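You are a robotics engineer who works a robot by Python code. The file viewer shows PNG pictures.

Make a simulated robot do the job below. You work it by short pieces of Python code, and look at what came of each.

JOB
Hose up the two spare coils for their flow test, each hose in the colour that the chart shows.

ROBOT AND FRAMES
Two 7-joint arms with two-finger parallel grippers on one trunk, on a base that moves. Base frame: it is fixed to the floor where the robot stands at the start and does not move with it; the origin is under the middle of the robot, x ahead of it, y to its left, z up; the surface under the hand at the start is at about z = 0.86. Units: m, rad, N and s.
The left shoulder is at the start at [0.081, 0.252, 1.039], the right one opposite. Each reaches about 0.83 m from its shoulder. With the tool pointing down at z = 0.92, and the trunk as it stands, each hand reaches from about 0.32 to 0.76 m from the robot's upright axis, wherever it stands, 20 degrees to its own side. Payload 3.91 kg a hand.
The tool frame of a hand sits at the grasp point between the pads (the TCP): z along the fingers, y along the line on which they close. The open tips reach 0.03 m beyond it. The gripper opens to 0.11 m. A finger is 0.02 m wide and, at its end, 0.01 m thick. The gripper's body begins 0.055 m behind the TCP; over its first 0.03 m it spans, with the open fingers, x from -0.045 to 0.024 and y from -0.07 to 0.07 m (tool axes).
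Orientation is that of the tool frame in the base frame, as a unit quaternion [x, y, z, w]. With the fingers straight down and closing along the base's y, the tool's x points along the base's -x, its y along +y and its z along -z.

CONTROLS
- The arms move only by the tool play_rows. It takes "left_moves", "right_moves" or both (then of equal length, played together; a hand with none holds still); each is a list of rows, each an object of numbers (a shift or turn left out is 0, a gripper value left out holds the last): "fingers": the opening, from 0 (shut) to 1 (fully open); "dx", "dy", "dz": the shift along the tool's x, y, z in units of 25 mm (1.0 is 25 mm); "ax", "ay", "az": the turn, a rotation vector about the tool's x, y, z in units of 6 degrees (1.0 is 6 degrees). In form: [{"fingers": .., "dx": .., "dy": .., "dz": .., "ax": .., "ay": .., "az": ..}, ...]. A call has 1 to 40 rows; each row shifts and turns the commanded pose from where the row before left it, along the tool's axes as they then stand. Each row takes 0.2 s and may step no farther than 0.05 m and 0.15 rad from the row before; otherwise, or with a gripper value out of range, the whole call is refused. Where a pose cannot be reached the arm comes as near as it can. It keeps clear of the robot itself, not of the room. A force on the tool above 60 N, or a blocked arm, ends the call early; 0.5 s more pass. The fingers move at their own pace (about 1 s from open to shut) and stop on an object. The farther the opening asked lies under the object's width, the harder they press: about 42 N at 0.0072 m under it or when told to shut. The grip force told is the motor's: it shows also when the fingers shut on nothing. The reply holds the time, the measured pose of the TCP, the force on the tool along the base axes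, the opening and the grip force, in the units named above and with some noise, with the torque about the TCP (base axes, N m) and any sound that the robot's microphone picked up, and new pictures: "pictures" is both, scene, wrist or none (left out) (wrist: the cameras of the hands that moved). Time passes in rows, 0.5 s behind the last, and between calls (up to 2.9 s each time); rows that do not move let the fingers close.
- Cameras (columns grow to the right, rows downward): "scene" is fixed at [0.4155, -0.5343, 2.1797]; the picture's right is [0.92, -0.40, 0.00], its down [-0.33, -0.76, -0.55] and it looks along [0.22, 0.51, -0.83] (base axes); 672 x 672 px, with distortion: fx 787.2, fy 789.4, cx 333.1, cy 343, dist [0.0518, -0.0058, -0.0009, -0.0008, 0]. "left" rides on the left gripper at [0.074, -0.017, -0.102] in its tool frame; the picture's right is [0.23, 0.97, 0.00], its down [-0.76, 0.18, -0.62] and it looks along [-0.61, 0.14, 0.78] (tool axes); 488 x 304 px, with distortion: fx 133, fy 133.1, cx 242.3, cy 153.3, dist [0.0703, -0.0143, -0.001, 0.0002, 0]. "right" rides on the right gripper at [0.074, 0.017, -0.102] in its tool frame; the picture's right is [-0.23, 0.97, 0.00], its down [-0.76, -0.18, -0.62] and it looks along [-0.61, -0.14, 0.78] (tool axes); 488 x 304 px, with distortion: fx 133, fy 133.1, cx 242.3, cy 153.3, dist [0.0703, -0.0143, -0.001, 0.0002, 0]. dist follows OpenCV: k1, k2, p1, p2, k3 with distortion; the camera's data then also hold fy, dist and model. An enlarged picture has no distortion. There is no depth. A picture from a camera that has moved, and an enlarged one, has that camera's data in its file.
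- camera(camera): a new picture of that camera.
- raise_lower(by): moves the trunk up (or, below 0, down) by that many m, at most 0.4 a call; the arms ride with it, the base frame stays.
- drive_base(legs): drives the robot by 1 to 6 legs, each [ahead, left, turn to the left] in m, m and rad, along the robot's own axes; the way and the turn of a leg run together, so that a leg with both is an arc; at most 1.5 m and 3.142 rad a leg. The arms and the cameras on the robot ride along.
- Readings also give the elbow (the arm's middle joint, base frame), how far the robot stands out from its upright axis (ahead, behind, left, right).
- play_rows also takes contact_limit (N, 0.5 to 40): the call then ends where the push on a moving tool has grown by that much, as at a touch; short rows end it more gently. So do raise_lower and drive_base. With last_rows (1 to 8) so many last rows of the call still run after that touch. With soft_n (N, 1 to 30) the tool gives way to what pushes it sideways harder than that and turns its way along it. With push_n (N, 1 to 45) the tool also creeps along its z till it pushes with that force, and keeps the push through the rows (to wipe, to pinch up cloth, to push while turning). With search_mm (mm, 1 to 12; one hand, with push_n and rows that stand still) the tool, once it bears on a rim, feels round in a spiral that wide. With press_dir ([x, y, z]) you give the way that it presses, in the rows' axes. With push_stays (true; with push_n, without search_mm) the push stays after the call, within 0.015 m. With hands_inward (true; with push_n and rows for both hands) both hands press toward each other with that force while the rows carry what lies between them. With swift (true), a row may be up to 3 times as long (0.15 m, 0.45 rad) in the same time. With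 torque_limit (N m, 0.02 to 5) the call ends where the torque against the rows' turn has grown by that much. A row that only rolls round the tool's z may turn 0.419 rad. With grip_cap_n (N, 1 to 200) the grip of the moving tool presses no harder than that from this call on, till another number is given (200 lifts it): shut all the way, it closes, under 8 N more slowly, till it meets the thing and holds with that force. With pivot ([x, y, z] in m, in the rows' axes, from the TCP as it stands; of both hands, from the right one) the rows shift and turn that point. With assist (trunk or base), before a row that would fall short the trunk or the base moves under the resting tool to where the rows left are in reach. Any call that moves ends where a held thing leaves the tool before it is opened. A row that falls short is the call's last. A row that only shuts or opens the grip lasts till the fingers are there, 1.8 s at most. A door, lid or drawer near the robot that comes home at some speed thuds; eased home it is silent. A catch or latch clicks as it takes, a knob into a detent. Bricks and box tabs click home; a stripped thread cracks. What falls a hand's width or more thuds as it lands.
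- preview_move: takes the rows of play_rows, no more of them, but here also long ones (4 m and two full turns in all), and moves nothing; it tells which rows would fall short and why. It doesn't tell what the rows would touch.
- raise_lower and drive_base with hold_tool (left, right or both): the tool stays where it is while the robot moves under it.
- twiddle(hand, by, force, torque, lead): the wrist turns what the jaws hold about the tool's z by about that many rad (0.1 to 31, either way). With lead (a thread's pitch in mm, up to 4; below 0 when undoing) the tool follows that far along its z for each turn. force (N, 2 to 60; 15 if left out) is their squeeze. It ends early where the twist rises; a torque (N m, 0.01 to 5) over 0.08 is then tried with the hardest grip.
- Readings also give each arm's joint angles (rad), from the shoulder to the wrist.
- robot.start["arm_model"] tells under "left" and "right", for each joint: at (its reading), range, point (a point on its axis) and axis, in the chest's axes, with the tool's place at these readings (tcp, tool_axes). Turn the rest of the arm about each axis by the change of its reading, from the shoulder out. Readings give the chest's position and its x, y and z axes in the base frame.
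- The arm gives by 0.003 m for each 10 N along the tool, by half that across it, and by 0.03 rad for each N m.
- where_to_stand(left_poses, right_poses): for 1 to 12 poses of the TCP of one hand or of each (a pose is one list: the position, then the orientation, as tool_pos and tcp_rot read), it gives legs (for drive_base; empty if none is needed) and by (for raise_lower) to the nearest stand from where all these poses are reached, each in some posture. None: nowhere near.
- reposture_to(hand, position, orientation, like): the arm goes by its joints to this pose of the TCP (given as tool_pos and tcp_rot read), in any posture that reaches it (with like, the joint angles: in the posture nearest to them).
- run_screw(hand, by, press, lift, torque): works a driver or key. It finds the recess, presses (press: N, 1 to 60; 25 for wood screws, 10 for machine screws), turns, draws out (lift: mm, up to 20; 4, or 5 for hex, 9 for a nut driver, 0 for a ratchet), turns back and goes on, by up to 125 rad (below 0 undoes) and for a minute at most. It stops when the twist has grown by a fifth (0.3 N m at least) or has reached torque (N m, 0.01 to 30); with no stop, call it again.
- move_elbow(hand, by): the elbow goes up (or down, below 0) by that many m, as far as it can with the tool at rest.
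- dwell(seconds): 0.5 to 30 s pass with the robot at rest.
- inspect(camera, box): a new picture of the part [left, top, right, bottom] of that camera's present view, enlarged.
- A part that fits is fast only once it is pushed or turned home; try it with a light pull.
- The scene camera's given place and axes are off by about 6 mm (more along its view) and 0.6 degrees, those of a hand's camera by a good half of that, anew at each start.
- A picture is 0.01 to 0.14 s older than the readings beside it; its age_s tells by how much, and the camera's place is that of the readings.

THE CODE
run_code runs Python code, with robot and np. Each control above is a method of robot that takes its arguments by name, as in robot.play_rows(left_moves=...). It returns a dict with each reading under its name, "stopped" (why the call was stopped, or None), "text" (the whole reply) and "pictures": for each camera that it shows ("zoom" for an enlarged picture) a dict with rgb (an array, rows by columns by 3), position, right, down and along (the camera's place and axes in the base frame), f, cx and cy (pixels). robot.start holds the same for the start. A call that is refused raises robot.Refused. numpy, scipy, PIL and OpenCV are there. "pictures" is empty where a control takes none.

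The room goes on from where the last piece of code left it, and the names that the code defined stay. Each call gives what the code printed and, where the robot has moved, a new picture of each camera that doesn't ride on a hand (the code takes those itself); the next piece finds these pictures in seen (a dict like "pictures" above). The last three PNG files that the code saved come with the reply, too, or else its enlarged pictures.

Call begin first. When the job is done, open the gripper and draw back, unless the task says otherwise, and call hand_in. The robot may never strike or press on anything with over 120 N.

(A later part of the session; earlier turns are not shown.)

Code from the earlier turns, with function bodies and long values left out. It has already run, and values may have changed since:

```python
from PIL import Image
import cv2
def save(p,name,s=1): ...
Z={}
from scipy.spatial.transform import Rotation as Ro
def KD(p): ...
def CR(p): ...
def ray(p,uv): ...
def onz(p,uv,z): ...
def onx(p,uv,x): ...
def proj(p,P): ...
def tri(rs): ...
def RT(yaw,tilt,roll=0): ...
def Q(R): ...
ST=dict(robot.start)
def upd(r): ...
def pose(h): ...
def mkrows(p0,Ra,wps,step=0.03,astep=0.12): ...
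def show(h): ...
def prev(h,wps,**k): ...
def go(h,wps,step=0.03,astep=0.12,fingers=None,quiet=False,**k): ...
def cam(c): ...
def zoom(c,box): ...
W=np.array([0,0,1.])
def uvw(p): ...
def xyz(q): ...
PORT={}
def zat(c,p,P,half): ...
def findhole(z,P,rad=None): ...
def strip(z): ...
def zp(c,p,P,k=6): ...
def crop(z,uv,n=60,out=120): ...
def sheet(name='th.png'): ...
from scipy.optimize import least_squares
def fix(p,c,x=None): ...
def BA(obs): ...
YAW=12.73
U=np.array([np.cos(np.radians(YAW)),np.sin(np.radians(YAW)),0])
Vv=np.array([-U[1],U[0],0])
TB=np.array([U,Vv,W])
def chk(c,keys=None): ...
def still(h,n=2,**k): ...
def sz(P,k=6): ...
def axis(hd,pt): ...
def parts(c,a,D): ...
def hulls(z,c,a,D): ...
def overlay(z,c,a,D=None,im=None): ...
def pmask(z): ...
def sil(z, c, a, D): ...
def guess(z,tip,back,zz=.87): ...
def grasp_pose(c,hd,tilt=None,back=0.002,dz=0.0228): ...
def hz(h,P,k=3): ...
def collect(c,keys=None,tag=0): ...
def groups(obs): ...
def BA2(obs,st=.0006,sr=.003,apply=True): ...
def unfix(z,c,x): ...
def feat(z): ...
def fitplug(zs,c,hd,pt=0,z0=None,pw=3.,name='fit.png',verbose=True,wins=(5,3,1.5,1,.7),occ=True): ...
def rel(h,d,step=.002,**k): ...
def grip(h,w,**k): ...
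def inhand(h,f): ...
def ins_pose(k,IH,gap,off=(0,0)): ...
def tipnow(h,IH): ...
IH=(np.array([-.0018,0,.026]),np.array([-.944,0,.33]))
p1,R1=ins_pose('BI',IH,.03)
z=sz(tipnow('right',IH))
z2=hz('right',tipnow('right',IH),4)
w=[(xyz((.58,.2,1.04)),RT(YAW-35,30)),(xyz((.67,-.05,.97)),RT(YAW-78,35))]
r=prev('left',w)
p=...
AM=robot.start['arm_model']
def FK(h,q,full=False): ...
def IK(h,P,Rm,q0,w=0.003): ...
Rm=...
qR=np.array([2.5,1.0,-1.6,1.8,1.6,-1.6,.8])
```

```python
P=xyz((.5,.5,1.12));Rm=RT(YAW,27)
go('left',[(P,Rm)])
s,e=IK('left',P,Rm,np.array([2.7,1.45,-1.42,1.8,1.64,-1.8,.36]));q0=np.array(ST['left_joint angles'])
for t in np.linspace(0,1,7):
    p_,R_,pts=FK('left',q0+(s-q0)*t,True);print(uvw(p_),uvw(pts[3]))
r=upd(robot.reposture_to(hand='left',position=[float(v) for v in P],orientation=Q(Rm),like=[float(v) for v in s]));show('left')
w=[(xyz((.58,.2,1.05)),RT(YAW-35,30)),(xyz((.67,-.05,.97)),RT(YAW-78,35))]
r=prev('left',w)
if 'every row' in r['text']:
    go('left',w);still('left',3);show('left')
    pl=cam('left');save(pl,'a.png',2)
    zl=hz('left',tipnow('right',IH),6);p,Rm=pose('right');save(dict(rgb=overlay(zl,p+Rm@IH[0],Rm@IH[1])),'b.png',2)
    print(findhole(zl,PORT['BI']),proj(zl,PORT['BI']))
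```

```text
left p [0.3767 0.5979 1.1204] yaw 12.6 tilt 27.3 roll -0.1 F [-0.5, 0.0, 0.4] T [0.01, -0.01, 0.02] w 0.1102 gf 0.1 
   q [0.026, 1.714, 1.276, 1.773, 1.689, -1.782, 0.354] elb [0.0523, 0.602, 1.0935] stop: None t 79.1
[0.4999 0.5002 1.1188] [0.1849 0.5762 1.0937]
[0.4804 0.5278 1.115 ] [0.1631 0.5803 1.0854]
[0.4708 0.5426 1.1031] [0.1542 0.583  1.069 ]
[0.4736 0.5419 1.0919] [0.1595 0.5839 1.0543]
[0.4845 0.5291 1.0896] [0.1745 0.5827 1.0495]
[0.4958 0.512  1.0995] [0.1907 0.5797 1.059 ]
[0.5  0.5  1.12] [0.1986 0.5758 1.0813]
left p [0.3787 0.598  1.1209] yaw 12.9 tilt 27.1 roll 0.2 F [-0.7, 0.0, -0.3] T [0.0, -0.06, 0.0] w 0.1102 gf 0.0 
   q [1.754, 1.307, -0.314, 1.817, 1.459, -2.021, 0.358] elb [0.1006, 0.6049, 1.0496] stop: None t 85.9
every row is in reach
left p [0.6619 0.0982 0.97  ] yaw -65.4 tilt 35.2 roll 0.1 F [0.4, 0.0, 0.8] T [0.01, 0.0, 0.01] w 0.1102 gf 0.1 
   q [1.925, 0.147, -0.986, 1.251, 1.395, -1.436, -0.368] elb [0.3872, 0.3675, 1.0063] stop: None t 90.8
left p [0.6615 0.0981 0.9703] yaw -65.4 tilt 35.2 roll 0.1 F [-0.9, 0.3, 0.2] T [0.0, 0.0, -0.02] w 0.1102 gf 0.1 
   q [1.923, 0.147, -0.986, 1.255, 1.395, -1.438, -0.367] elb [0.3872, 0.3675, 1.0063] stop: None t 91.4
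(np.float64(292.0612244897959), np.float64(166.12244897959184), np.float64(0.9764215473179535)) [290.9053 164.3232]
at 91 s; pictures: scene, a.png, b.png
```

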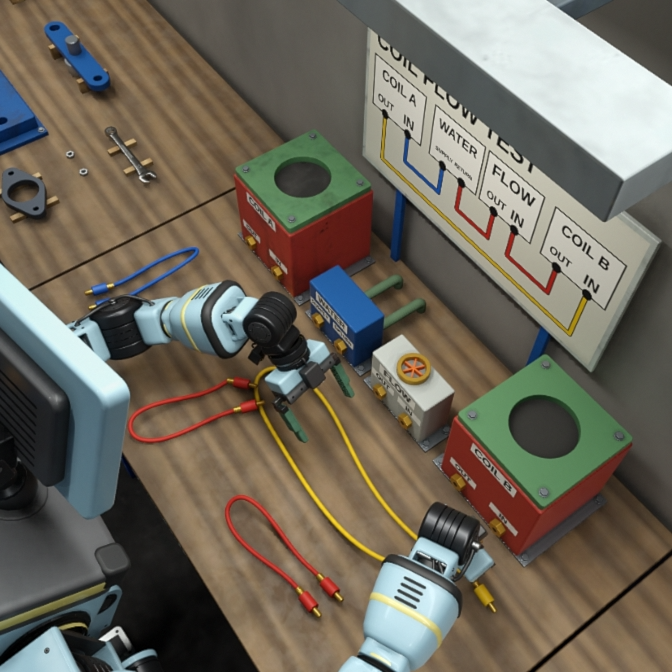

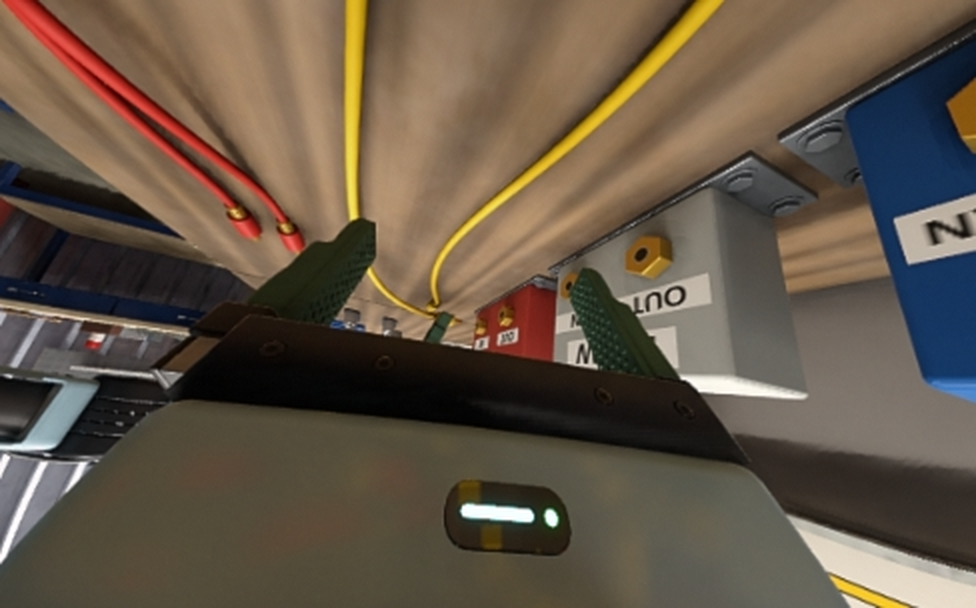

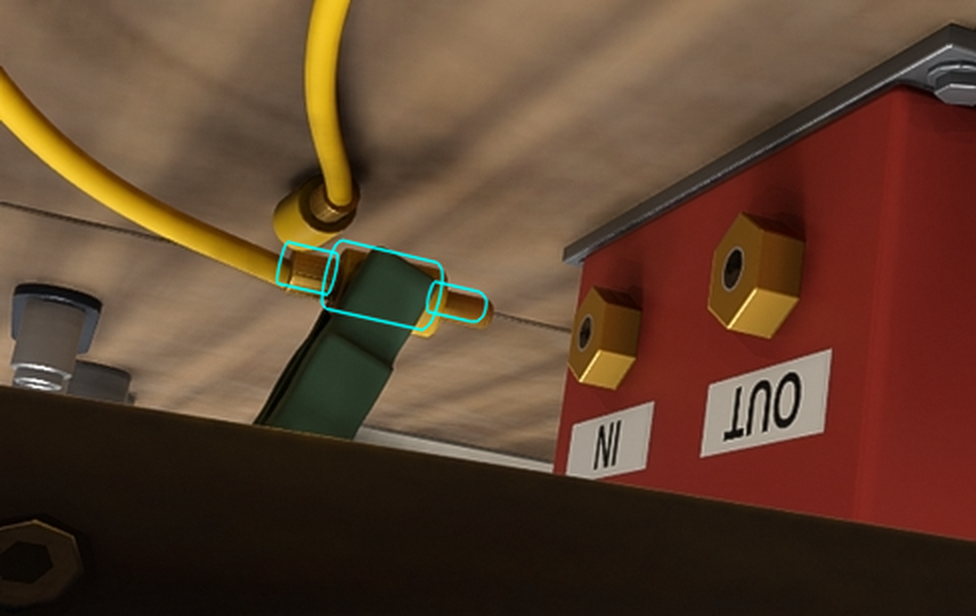

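```python
IH=(np.array([-.0022,0,.0252]),np.array([-.944,0,.33]))
p1,R1=ins_pose('BI',IH,.005)
go('right',[(p1,R1)],step=.005,contact_limit=4);still('right');show('right')
def look(h,k,IH,o=None):
    T=tipnow(h,IH);print('tip-port',np.round(uvw(T-PORT[k])*1000,1));p,Rm=pose(h);ims=[]
    for c in[h]+([o] if o else [])+['scene']:
        z=sz(T) if c=='scene' else hz(c,T,6)
        im=overlay(z,p+Rm@IH[0],Rm@IH[1]);t=np.linspace(0,2*np.pi,30)
        cv2.polylines(im,[np.round(proj(z,PORT[k]+.005*(np.outer(np.cos(t),Vv)+np.outer(np.sin(t),W)))*16).astype(np.int32)],True,(255,0,255),1,cv2.LINE_AA,4)
        uv=proj(z,T);s=z['f']/((T-z['position'])@z['along']);n=0.04*s
        ims.append(np.vstack([crop(z,uv,n,420),crop(dict(rgb=im),uv,n,420)]))
    Image.fromarray(np.hstack(ims)).save('look.png')
look('right','BI',IH,'left')
```

```text
right p [ 0.8084 -0.2119  0.9276] yaw 12.6 tilt 19.1 roll 0.1 F [-0.9, 0.7, -0.4] T [0.04, -0.02, -0.07] w 0.0185 gf 42.1 
   q [2.307, 0.77, -1.731, 1.147, 1.58, -1.274, 0.379] elb [0.4739, -0.37, 1.0993] stop: None t 93.0
right p [ 0.8083 -0.2122  0.9276] yaw 12.6 tilt 19.1 roll -0.0 F [-0.1, 0.7, -1.0] T [0.01, -0.09, -0.12] w 0.0185 gf 42.6 
   q [2.307, 0.771, -1.731, 1.148, 1.578, -1.272, 0.38] elb [0.4739, -0.37, 1.0993] stop: None t 93.5
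tip-port [-4.3  0.1 -0.9]
at 94 s; pictures: scene, look.png
```

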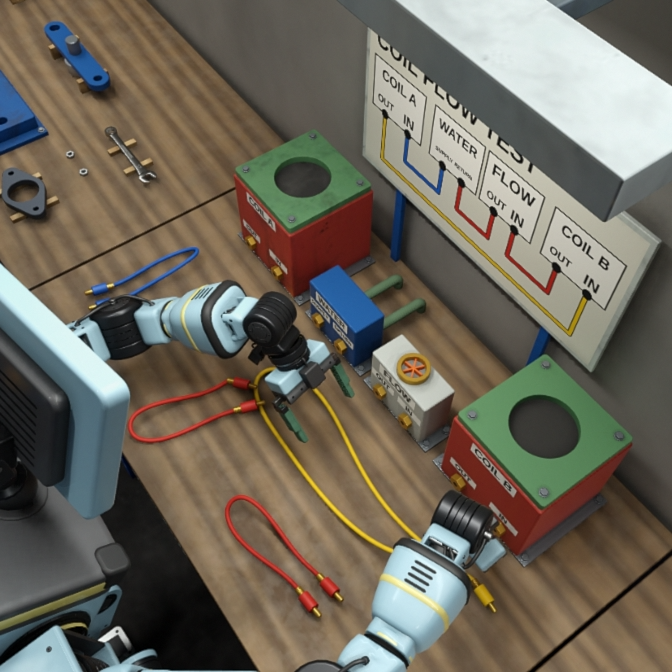

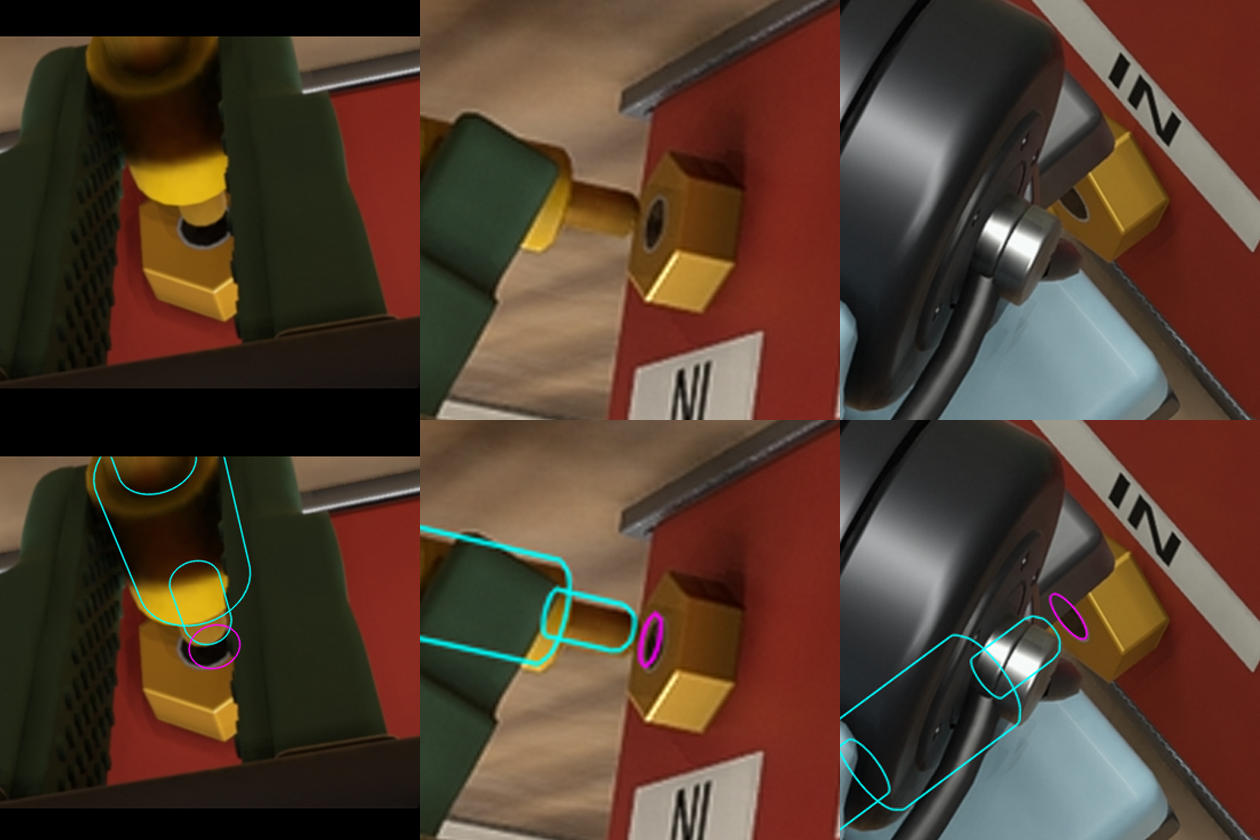

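```python
def snd(r):
    t=r['text'];return [l for l in t.split('\n') if any(w in l.lower() for w in('sound','click','thud','hear','felt','sank','search'))]
def st(h,k,IH,r=None):
    print('tip-port',np.round(uvw(tipnow(h,IH)-PORT[k])*1000,1),'F uvw',np.round(uvw(ST[h+'_wrist_force']),1),'T',np.round(uvw(ST[h+'_wrist_torque']),2),snd(r) if r else '')
r=rel('right',xyz((.001,-.0015,.001)));st('right','BI',IH,r)
r=rel('right',U*.011,step=.002,contact_limit=6);st('right','BI',IH,r)
look('right','BI',IH,'left')
```

```text
right p [ 0.8094 -0.2131  0.9277] yaw 12.6 tilt 19.1 roll 0.1 F [0.1, 1.6, -0.5] T [0.03, -0.01, -0.06] w 0.0185 gf 41.7 
   q [2.309, 0.768, -1.73, 1.14, 1.58, -1.274, 0.375] elb [0.4761, -0.3717, 1.1006] stop: None t 94.0
tip-port [-3.4 -1.  -0.8] F uvw [ 0.5  1.5 -0.5] T [ 0.03 -0.02 -0.06] []
right p [ 0.8172 -0.2096  0.9287] yaw 12.8 tilt 18.5 roll 0.1 F [-5.5, 0.8, 0.0] T [0.0, 0.11, -0.08] w 0.0185 gf 41.9 
   q [2.295, 0.728, -1.721, 1.061, 1.592, -1.281, 0.332] elb [0.4819, -0.3572, 1.0971] stop: None t 95.6
tip-port [ 4.7  0.9 -0.2] F uvw [-5.2  2.   0. ] T [ 0.02  0.11 -0.08] []
tip-port [ 4.7  0.9 -0.2]
at 96 s; pictures: scene, look.png
```

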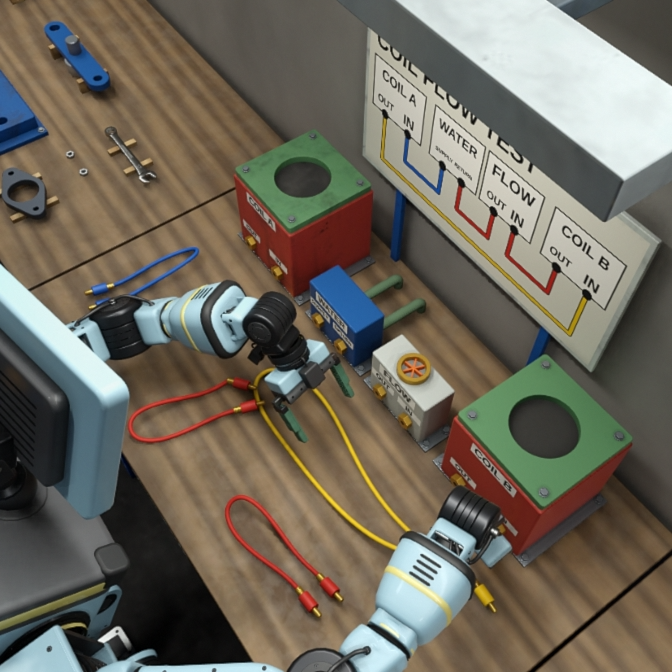

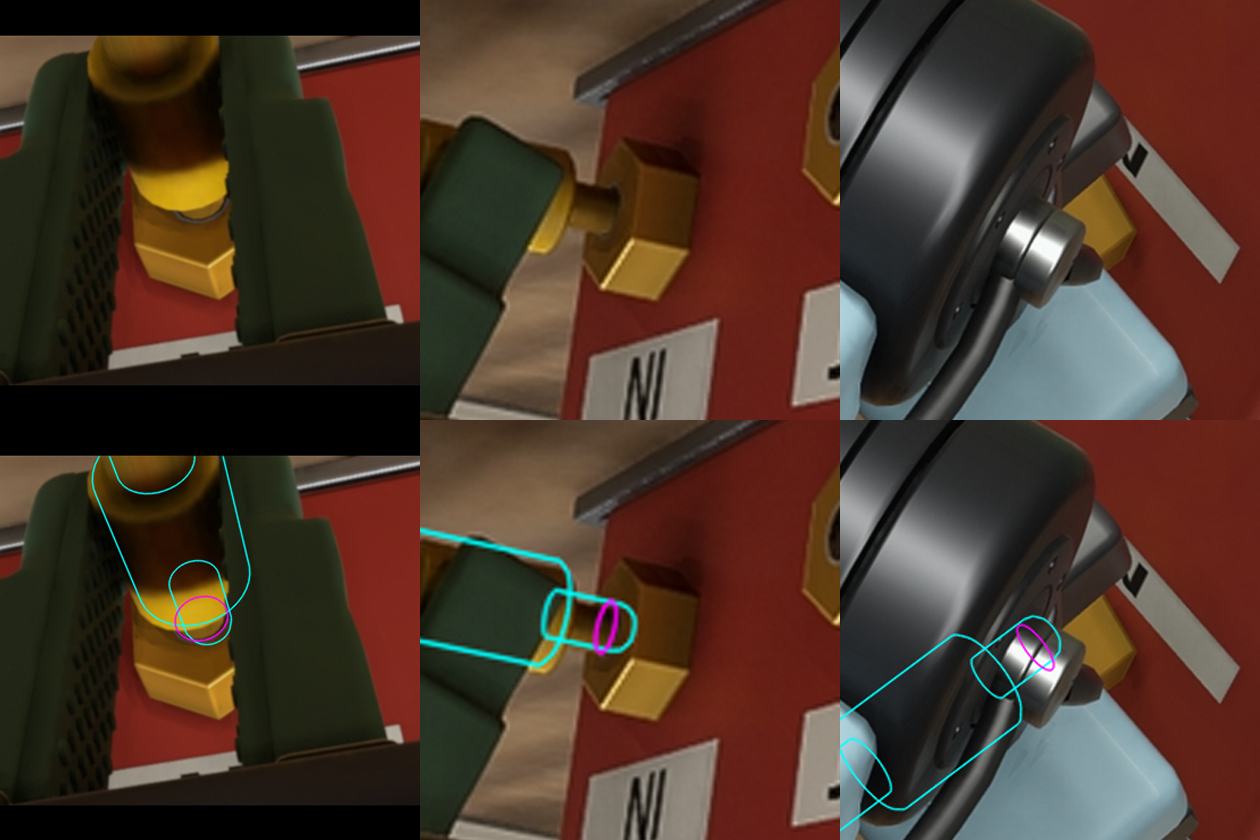

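```python
def push(h,k,IH,d,lim=25):
    p,Rm=pose(h);r=go(h,[(p+U*d,None)],step=.0015,contact_limit=lim,quiet=True);st(h,k,IH,r);return r
for i in range(5):
    r=push('right','BI',IH,.003,18)
    if r['stopped'] or uvw(ST['right_wrist_force'])[0]<-24:break
look('right','BI',IH,'left')
```

```text
tip-port [ 9.  -0.8  0.2] F uvw [-4.9  1.4 -1.2] T [ 0.01  0.11 -0.07] []
tip-port [ 8.6  0.8 -1.4] F uvw [-8.8  1.4 -1.7] T [ 0.    0.19 -0.06] []
tip-port [10.6 -0.5  0. ] F uvw [-12.8   1.9  -1.6] T [ 0.01  0.32 -0.04] []
tip-port [15.2 -1.1 -1. ] F uvw [-12.2   1.8  -2.2] T [ 0.02  0.27 -0.07] ['heard: snap']
tip-port [16.6  0.3 -0.5] F uvw [-17.3   3.2  -0.9] T [ 0.08  0.29 -0.03] []
tip-port [16.6  0.3 -0.5]
at 100 s; pictures: scene, look.png
```

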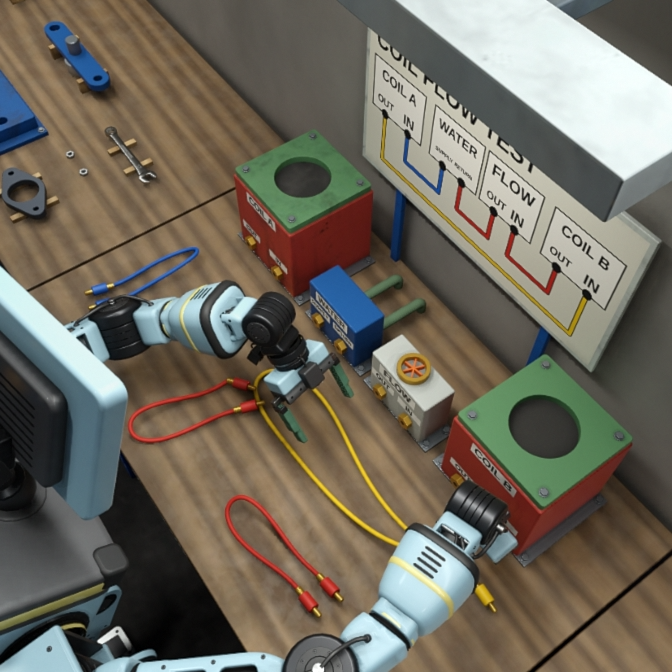

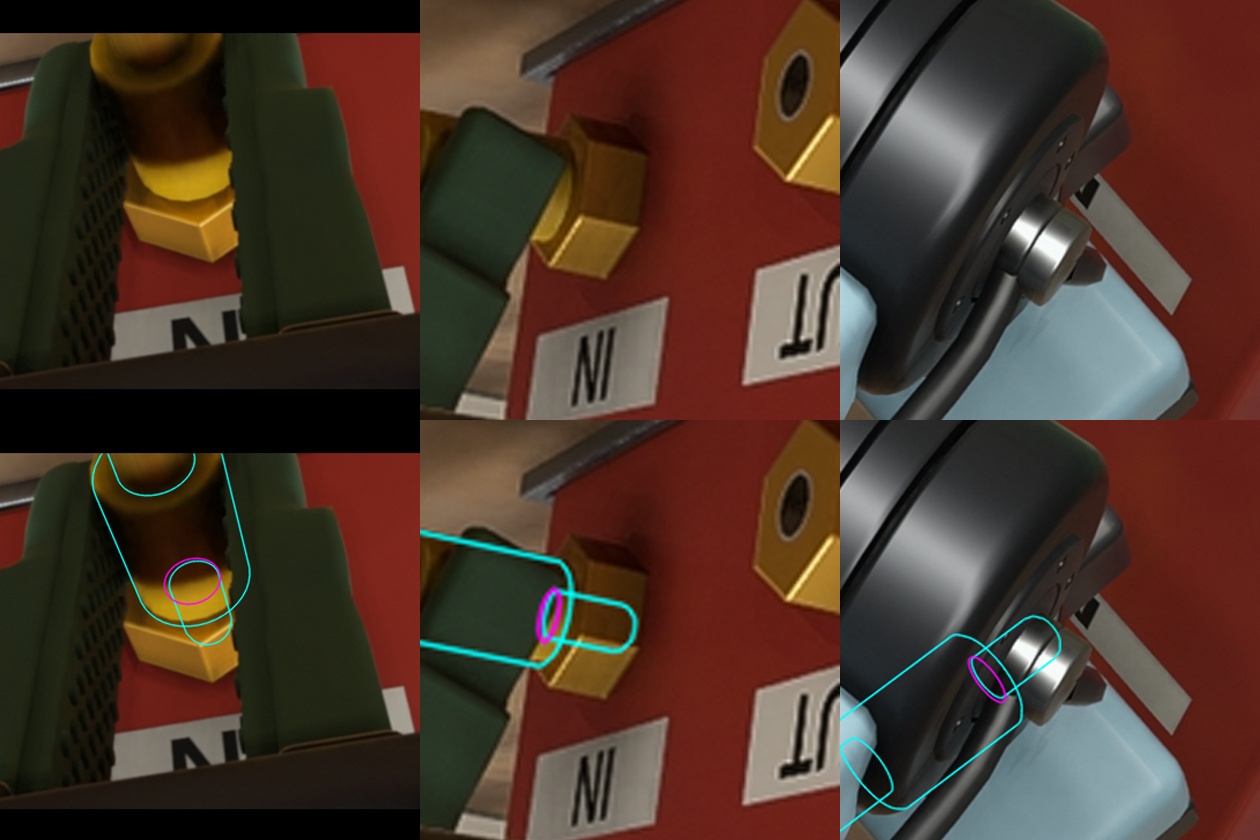

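```python
def pulltest(h,k,IH,target=4):
    for i in range(14):
        F=uvw(ST[h+'_wrist_force'])[0]
        if F>target:break
        p,Rm=pose(h);d=.003 if F<-9 else .0015
        r=go(h,[(p-U*d,None)],step=.0015,quiet=True);st(h,k,IH,r)
        if uvw(tipnow(h,IH)-PORT[k])[0]<.010:print('came loose');break
pulltest('right','BI',IH)
```

```text
tip-port [16.6  0.4 -0.6] F uvw [-13.1   2.7  -1.6] T [ 0.02  0.29 -0.01] []
tip-port [16.7  0.3 -0.5] F uvw [-3.6  0.9 -2.6] T [ 0.01  0.08 -0.04] []
tip-port [16.2 -0.8 -0.8] F uvw [ 1.5  2.1 -2. ] T [ 0.05 -0.03 -0.07] []
tip-port [16.2 -0.7 -0.7] F uvw [ 6.1  1.2 -3.3] T [ 0.02 -0.09 -0.04] []
at 102 s; pictures: scene
```

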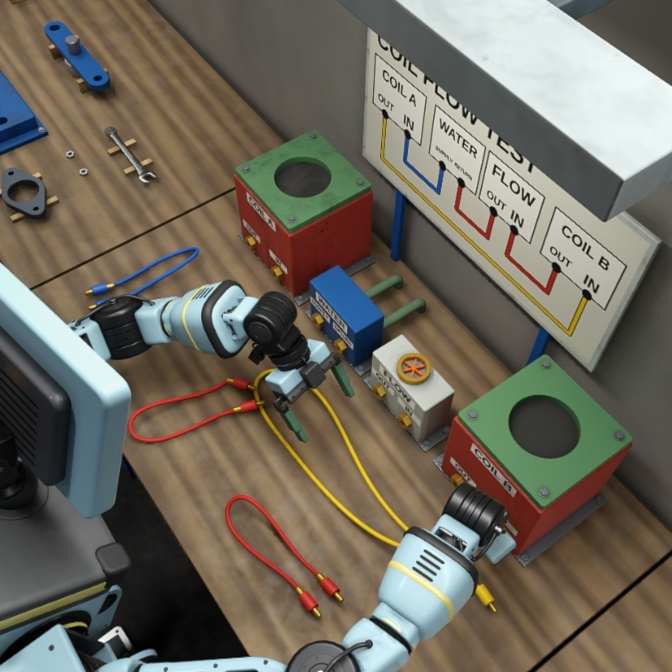

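```python
def release(h,k,IH):
    rel(h,U*.002);st(h,k,IH)
    grip(h,.036)
    p,Rm=pose(h)
    go(h,[(p-Rm[:,2]*.035,None),(p-Rm[:,2]*.035+W*.06-U*.04,None)],step=.012)
release('right','BI',IH)
go('right',[(xyz((.58,-.58,1.05)),RT(YAW,25))])
go('left',[(xyz((.6,.1,1.05)),RT(YAW-50,30)),(xyz((.55,.42,1.08)),RT(YAW,25))])
save(sz(xyz((.70,-.38,.88)),3),'a.png')
save(sz(PORT['BI']-U*.02,6),'b.png')
```

```text
right p [ 0.8285 -0.2087  0.9277] yaw 12.7 tilt 19.2 roll 0.1 F [0.7, 1.2, -2.7] T [0.03, -0.04, -0.04] w 0.0185 gf 41.4 
   q [2.281, 0.696, -1.702, 1.002, 1.588, -1.278, 0.304] elb [0.4872, -0.3449, 1.0933] stop: None t 102.2
tip-port [16.2 -0.8 -0.7] F uvw [ 0.9  1.  -2.7] T [ 0.02 -0.05 -0.04] 
right p [ 0.8278 -0.2095  0.9279] yaw 12.7 tilt 19.2 roll 0.1 F [-0.9, 0.1, -0.1] T [-0.01, -0.01, -0.05] w 0.0364 gf 0.1 
   q [2.283, 0.698, -1.702, 1.002, 1.588, -1.279, 0.302] elb [0.4836, -0.348, 1.0929] stop: None t 103.1
right p [ 0.7761 -0.2196  1.0224] yaw 12.9 tilt 19.1 roll 0.0 F [0.1, -0.1, 0.3] T [-0.02, 0.02, -0.03] w 0.0364 gf 0.1 
   q [2.47, 0.827, -1.656, 1.241, 1.599, -1.482, 0.405] elb [0.4566, -0.3852, 1.131] stop: None t 105.6
right p [ 0.6925 -0.4374  1.0502] yaw 12.4 tilt 25.0 roll 0.2 F [0.3, 0.4, -0.1] T [-0.04, 0.01, 0.03] w 0.0364 gf 0.2 
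   q [2.609, 1.346, -1.583, 1.421, 1.578, -1.58, 0.077] elb [0.3397, -0.5076, 1.0887] stop: None t 107.6
left p [0.4438 0.5328 1.079 ] yaw 12.8 tilt 25.1 roll -0.0 F [-0.4, 0.2, 0.7] T [-0.01, 0.01, 0.01] w 0.1102 gf 0.0 
   q [2.091, 1.21, -0.808, 1.854, 1.478, -1.897, 0.571] elb [0.1461, 0.6019, 1.0528] stop: None t 111.7
at 112 s; pictures: scene, a.png, b.png
```

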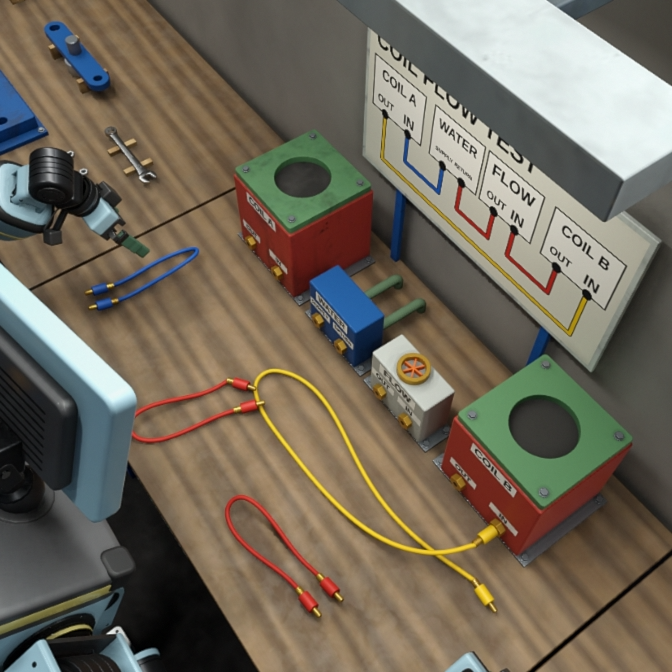

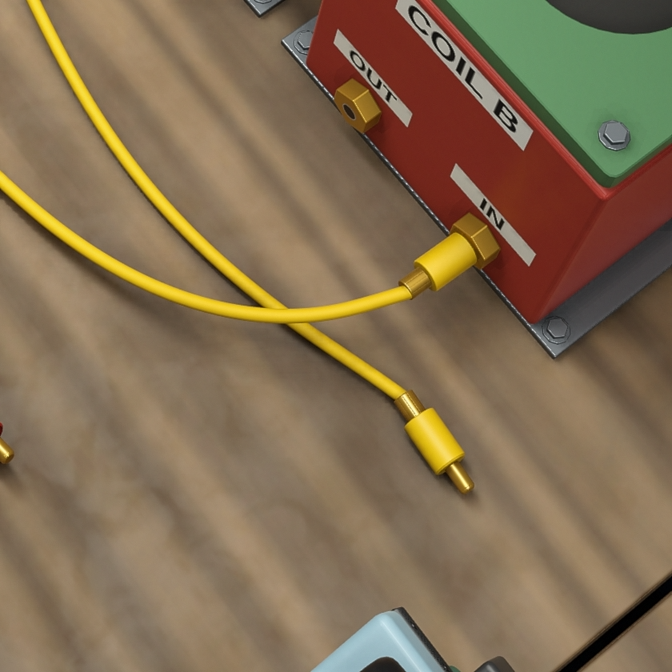

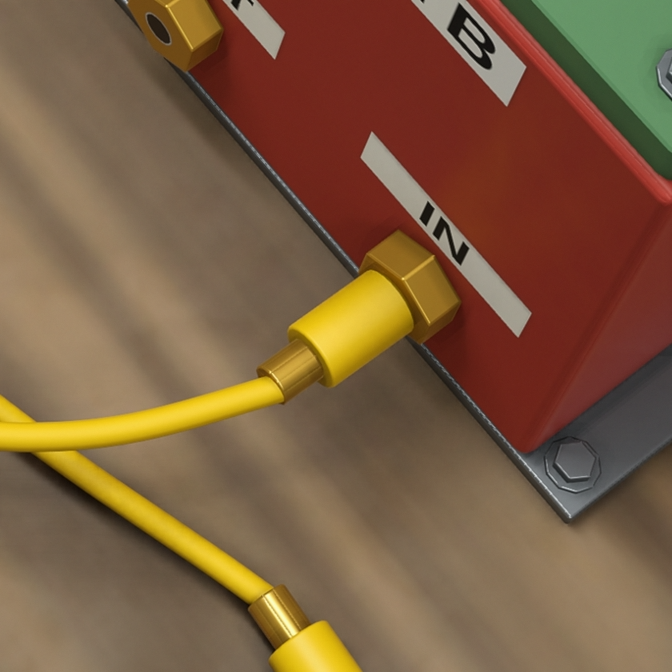

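```python
def topview(name='top.png',z=.864,u=(.30,.85),v=(-.62,.66),s=1000,p=None):
    p=p or fix(cam('scene'),'scene')
    vv,uu=np.meshgrid(np.arange(v[1],v[0],-1/s),np.arange(u[1],u[0],-1/s))
    P=np.stack([uu,vv,np.full_like(uu,z)],-1).reshape(-1,3)@TB
    uv=proj(p,P).reshape(*uu.shape,2).astype(np.float32)
    im=cv2.remap(p['rgb'],uv[...,0],uv[...,1],cv2.INTER_CUBIC)
    for a in np.arange(-1,1,.1):
        x=int(round((v[1]-a)*s));y=int(round((u[1]-a)*s))
        if 0<=x<im.shape[1]: im[:,x]=im[:,x]//2+100;cv2.putText(im,'%.1f'%a,(x+2,12),0,.45,(255,255,255),1)
        if 0<=y<im.shape[0]: im[y]=im[y]//2+100;cv2.putText(im,'%.1f'%a,(2,y-2),0,.45,(255,255,255),1)
    Image.fromarray(im).save(name)
topview()
z=sz(xyz((.68,-.28,.864)),6);save(z,'a.png');Z['t']=z
qL=np.array([2.3,.3,-1.6,1.3,1.6,-1.3,0])
for v in(-.25,-.15,-.05):
    s,e=IK('left',xyz((.68,v,.893)),RT(YAW-90,30),qL);print(v,s,round(e,4),uvw(FK('left',s,True)[2][3]))
```

```text
-0.25 [ 2.1718 -0.3814 -1.5666  0.5018  1.9197 -1.1179 -0.743 ] 0.0398 [0.4299 0.0966 1.0481]
-0.15 [ 2.1264 -0.1969 -1.4129  0.6446  1.781  -1.2597 -0.7724] 0.0002 [0.4532 0.154  1.0386]
-0.05 [ 2.1052  0.1454 -1.4227  1.05    1.7893 -1.2597 -0.7039] 0.0001 [0.4669 0.2669 1.0308]
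at 112 s; pictures: top.png, a.png
```

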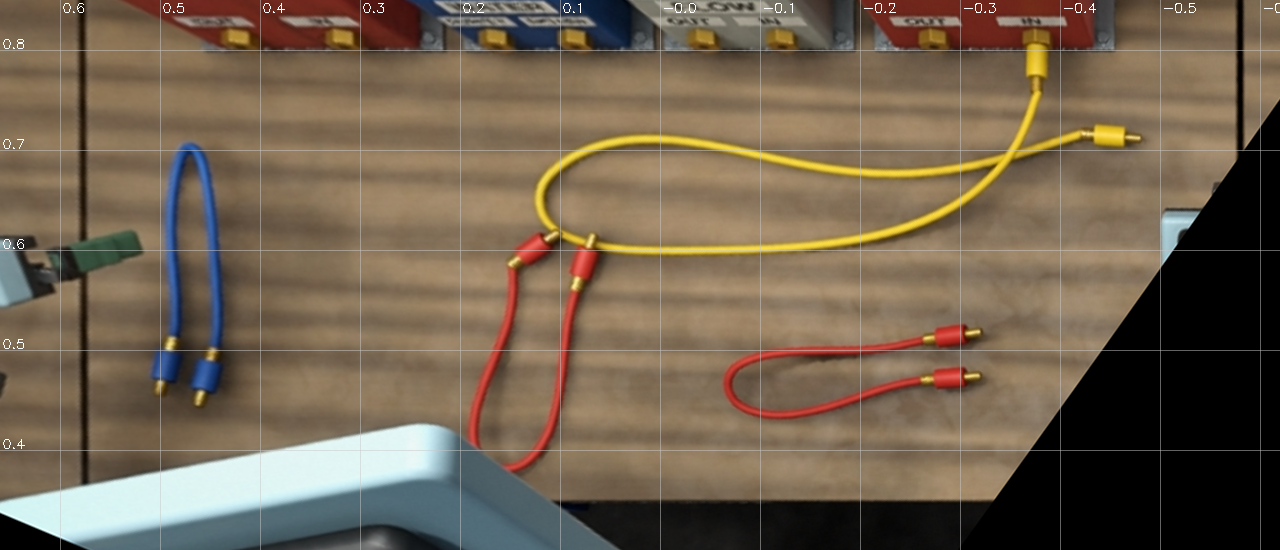

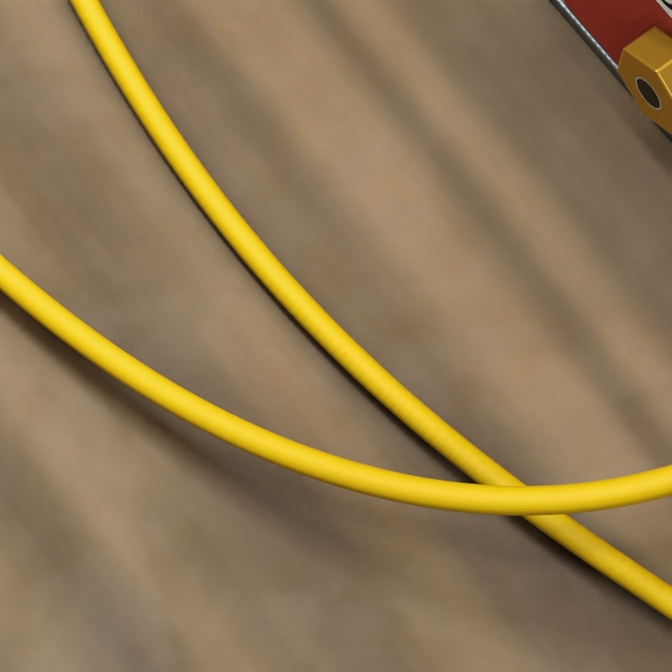

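```python
z=Z['t'];A=onz(z,(225,236),.864);B=onz(z,(320,334),.864);print(uvw(A),uvw(B))
hc=(A+B)/2;d=B-A;hh=np.degrees(np.arctan2(d[1],d[0]));print(hh-YAW)
gp,gR=grasp_pose(hc,hh,15,0,0.0295)
w=[(xyz((.63,-.40,1.04)),RT(YAW-45,20)),(gp+W*.10,gR),(gp+W*.025,gR)]
prev('right',w+[(gp,gR),(gp+xyz((.02,.22,.1)),gR)])
go('right',w[:2],fingers=.03/.11);go('right',w[2:],step=.015);still('right')
z=hz('right',hc,3);im=z['rgb'].copy()
for P in(A,B):cv2.circle(im,tuple(int(v) for v in proj(z,P)),3,(255,0,255),-1)
save(dict(rgb=im),'a.png',2)
```

```text
[ 0.6731 -0.2367  0.864 ] [ 0.6771 -0.2765  0.864 ]
-84.23276673938211
right hand would fall short: row 7 (row 7: the arm would meet the robot's body; short by 0.006 m and 0.0 rad; the last pose is in reach with the trunk moved by 0.05 m; with assist the robot looks for a place from which the rows are in reach)
right p [ 0.7113 -0.0911  0.9921] yaw -71.5 tilt 15.1 roll -0.0 F [-0.6, 0.0, -0.3] T [0.0, 0.02, 0.0] w 0.0304 gf 0.0 
   q [2.44, 0.475, -1.67, 1.222, 1.583, -1.843, 2.168] elb [0.4987, -0.277, 1.1311] stop: None t 114.7
right p [ 0.713  -0.0974  0.9183] yaw -71.2 tilt 14.8 roll 0.4 F [-0.1, 0.4, -0.6] T [0.01, 0.0, -0.01] w 0.0304 gf 0.1 
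   q [2.328, 0.525, -1.682, 1.309, 1.513, -1.74, 2.217] elb [0.5015, -0.2943, 1.0928] stop: None t 116.1
at 117 s; pictures: scene, a.png
```

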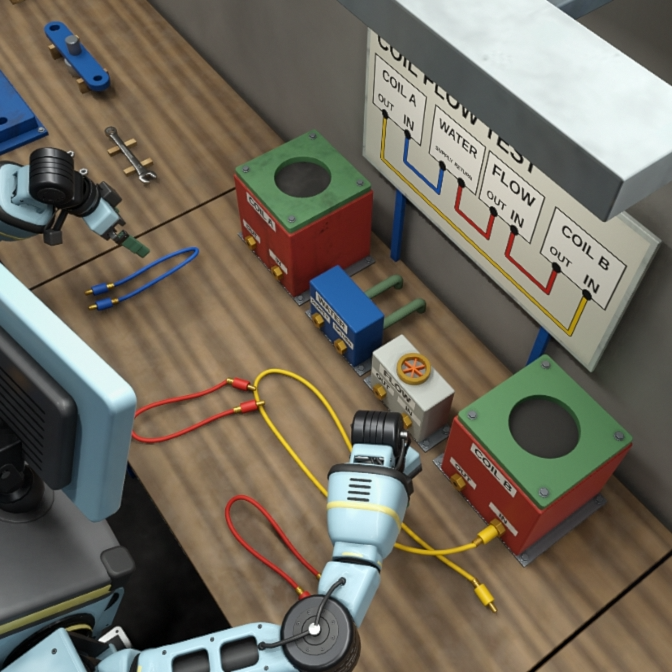

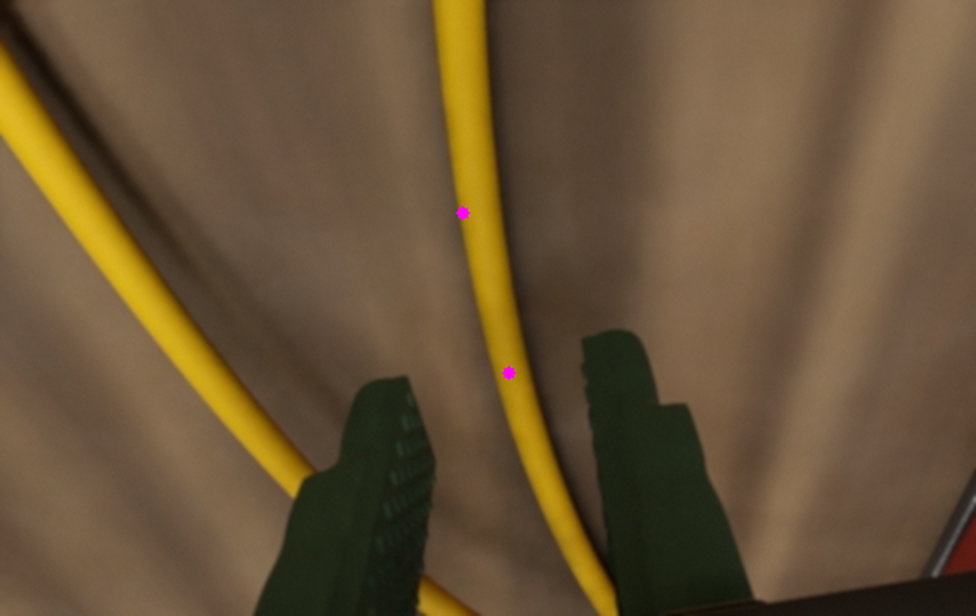

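```python
go('right',[(gp+uvw((0,0,0))+U*.002+W*.008,gR)],step=.008)
go('right',[(gp+U*.002-W*.001,gR)],step=.002,contact_limit=3)
grip('right',0,grip_cap_n=15)
p,Rm=pose('right')
go('right',[(p+W*.006,None),(p+xyz((.008,.08,.01)),None)],step=.012)
topview('a.png');save(cam('right'),'b.png',2)
```

```text
right p [ 0.7151 -0.0953  0.9023] yaw -71.9 tilt 15.1 roll -0.0 F [0.1, -0.2, -0.3] T [-0.01, 0.01, 0.01] w 0.0304 gf 0.0 
   q [2.299, 0.511, -1.689, 1.293, 1.497, -1.724, 2.227] elb [0.5054, -0.2849, 1.0843] stop: None t 117.5
right p [ 0.7147 -0.093   0.8925] yaw -71.4 tilt 15.0 roll 0.0 F [0.5, -0.1, 0.2] T [0.02, 0.04, -0.02] w 0.0304 gf 0.0 
   q [2.279, 0.51, -1.691, 1.299, 1.484, -1.709, 2.227] elb [0.5083, -0.2872, 1.0779] stop: None t 118.9
right p [ 0.7142 -0.0927  0.8924] yaw -71.3 tilt 15.2 roll 0.1 F [0.1, 0.7, 0.5] T [-0.01, -0.02, -0.02] w 0.0071 gf 24.0 
   q [2.279, 0.51, -1.689, 1.3, 1.484, -1.709, 2.231] elb [0.5083, -0.2872, 1.0779] stop: None t 121.3
right p [ 0.7045 -0.0118  0.9036] yaw -71.5 tilt 15.1 roll -0.0 F [0.3, -0.9, -0.9] T [-0.04, 0.0, -0.01] w 0.0071 gf 23.1 
   q [2.269, 0.305, -1.662, 1.159, 1.497, -1.744, 2.292] elb [0.5149, -0.2191, 1.0846] stop: None t 123.3
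at 124 s; pictures: scene, a.png, b.png
```

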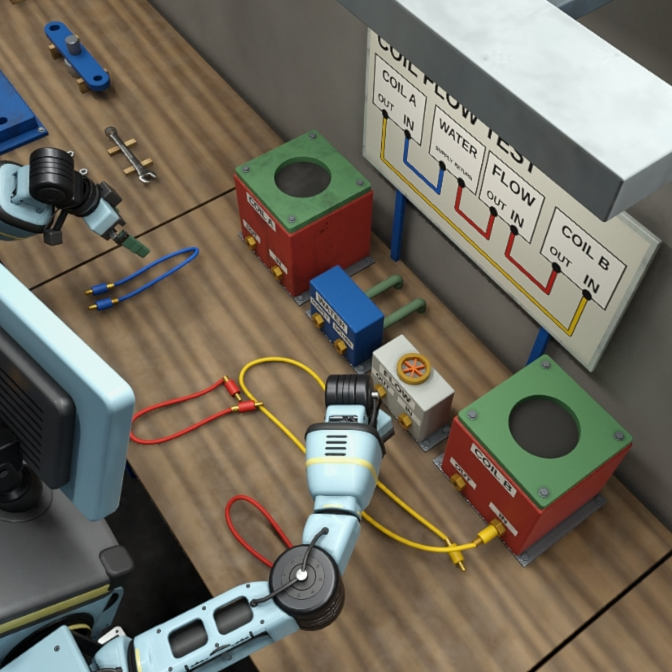

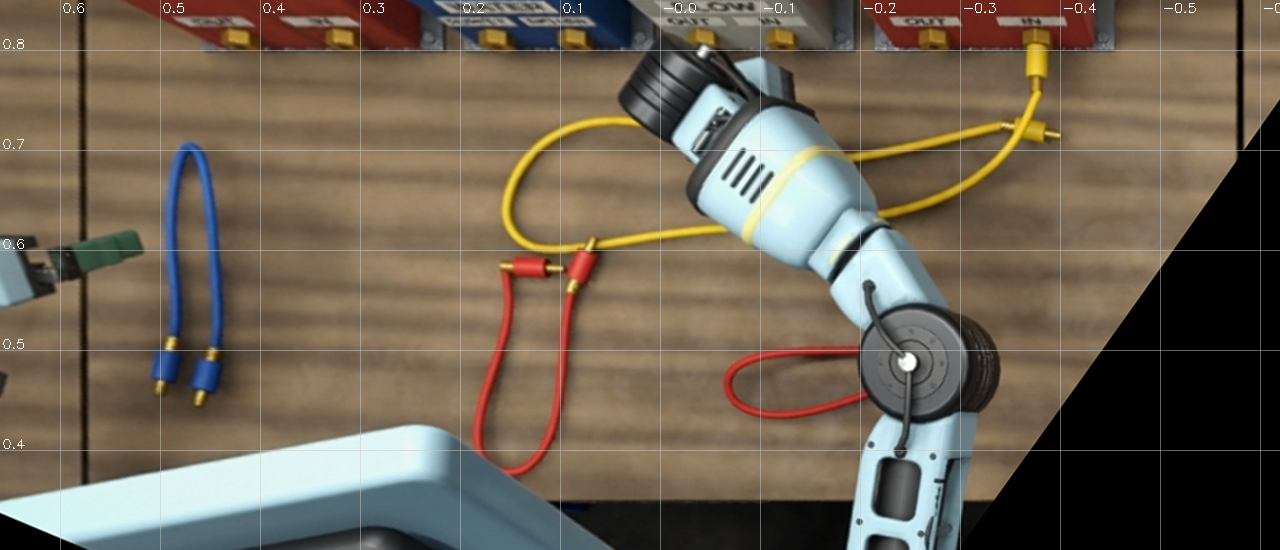

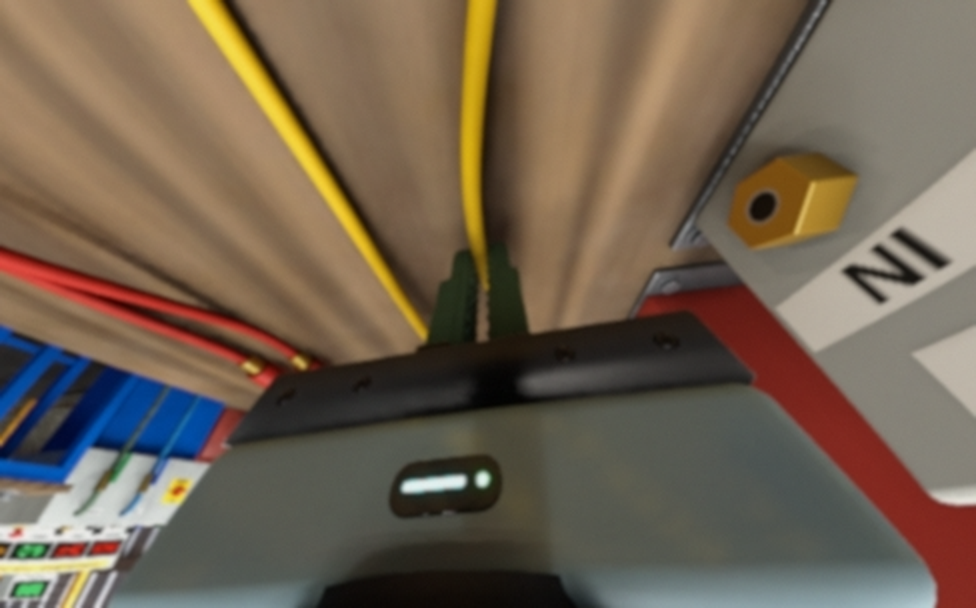

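```python
p,Rm=pose('right')
w=[(p+xyz((.0,.07,.02)),None),(p+xyz((-.01,.16,.07)),RT(YAW-90,15))]
prev('right',w)
go('right',w,step=.012)
topview('a.png');save(cam('right'),'b.png',2)
```

```text
every row is in reach
right p [0.6594 0.137  0.9709] yaw -76.7 tilt 14.8 roll -0.2 F [1.2, -0.7, -0.2] T [0.04, 0.01, -0.06] w 0.0071 gf 22.9 
   q [2.344, -0.183, -1.557, 0.632, 1.517, -1.895, 2.337] elb [0.4684, -0.0611, 1.1085] stop: None t 127.6
at 128 s; pictures: scene, a.png, b.png
```

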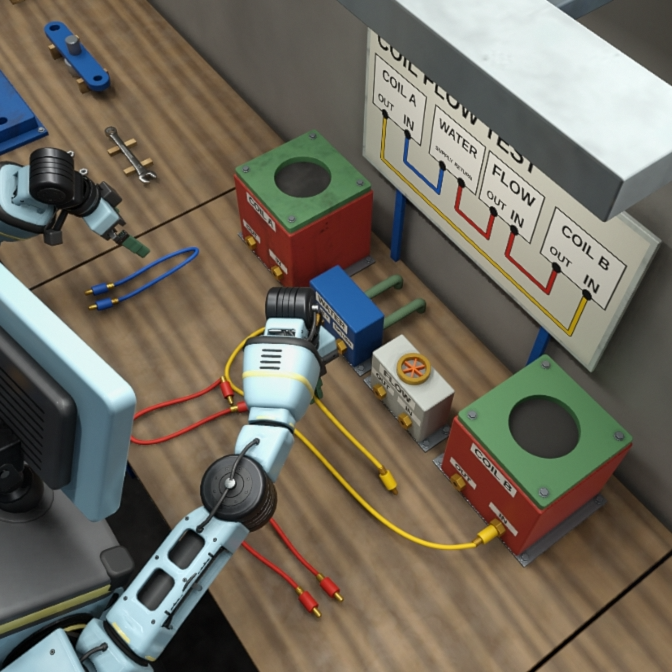

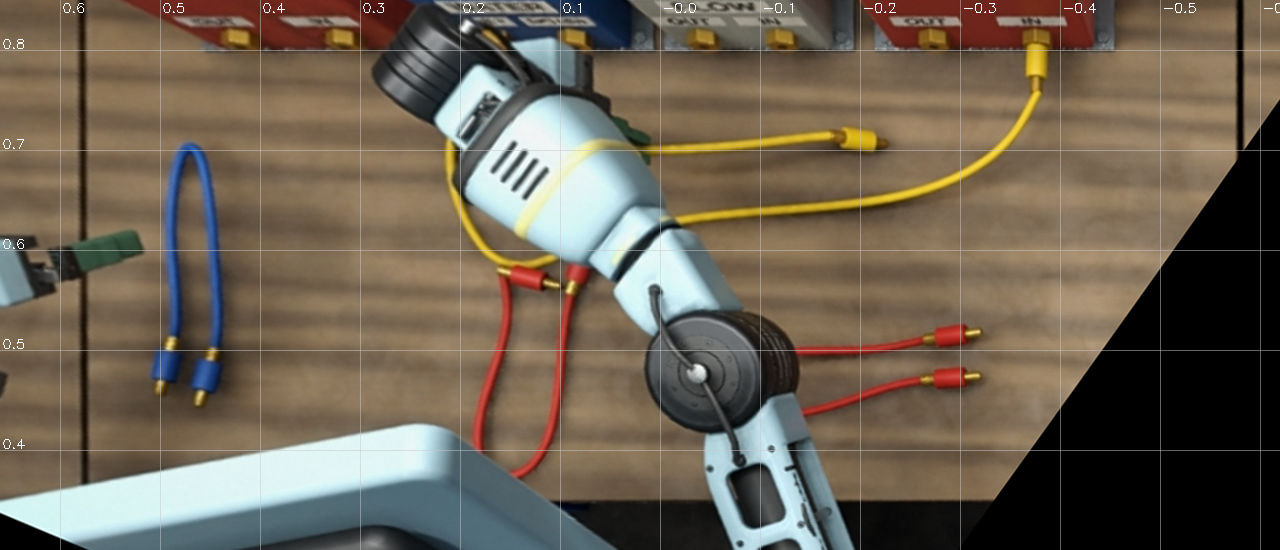

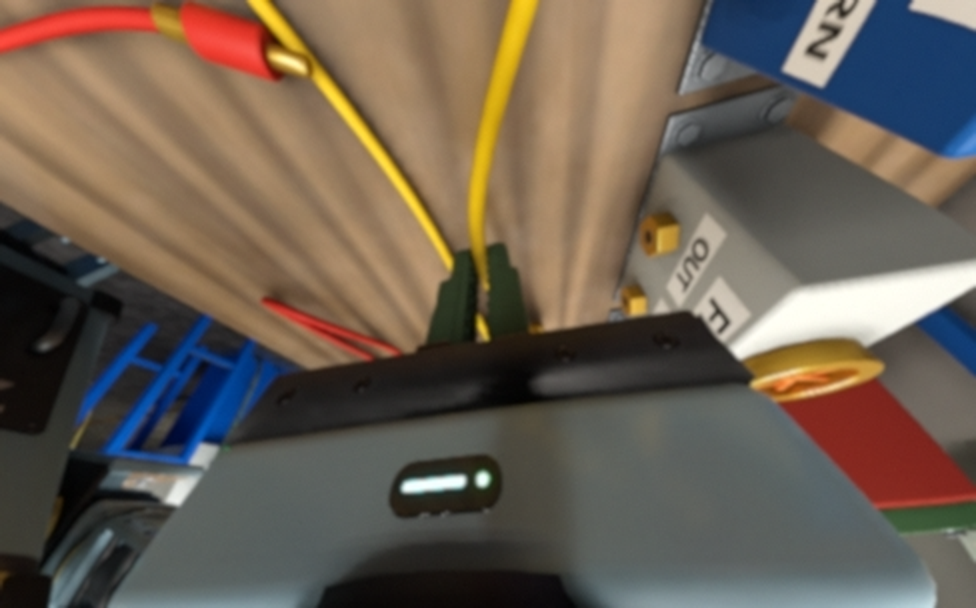

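```python
p,Rm=pose('right');q=uvw(p)
go('right',[(xyz((.675,q[1]-.02,.897)),None)],step=.012,contact_limit=6)
grip('right',.03,grip_cap_n=200)
p,Rm=pose('right')
go('right',[(p+W*.08,None),(xyz((.6,-.3,1.05)),RT(YAW-45,22)),(xyz((.58,-.55,1.06)),RT(YAW,25))])
robot.dwell(seconds=3)
topview('a.png')
```

```text
right p [0.6662 0.1178 0.897 ] yaw -76.7 tilt 14.7 roll -0.1 F [0.6, -0.6, 0.4] T [-0.01, -0.03, 0.0] w 0.0071 gf 23.5 
   q [2.215, -0.072, -1.571, 0.82, 1.454, -1.808, 2.421] elb [0.4906, -0.0949, 1.0672] stop: None t 131.2
right p [0.6662 0.1178 0.8971] yaw -76.7 tilt 14.7 roll -0.1 F [0.2, 0.2, 0.3] T [-0.03, 0.03, -0.01] w 0.0305 gf 0.4 
   q [2.215, -0.072, -1.571, 0.82, 1.454, -1.808, 2.421] elb [0.4906, -0.0949, 1.0672] stop: None t 132.5
right p [ 0.6861 -0.4099  1.0627] yaw 12.4 tilt 25.2 roll -0.2 F [0.5, -0.2, 0.0] T [-0.01, 0.01, 0.01] w 0.0304 gf 0.0 
   q [2.662, 1.321, -1.588, 1.489, 1.583, -1.614, 0.162] elb [0.3447, -0.5038, 1.088] stop: None t 137.4
at 140 s; pictures: scene, a.png
```

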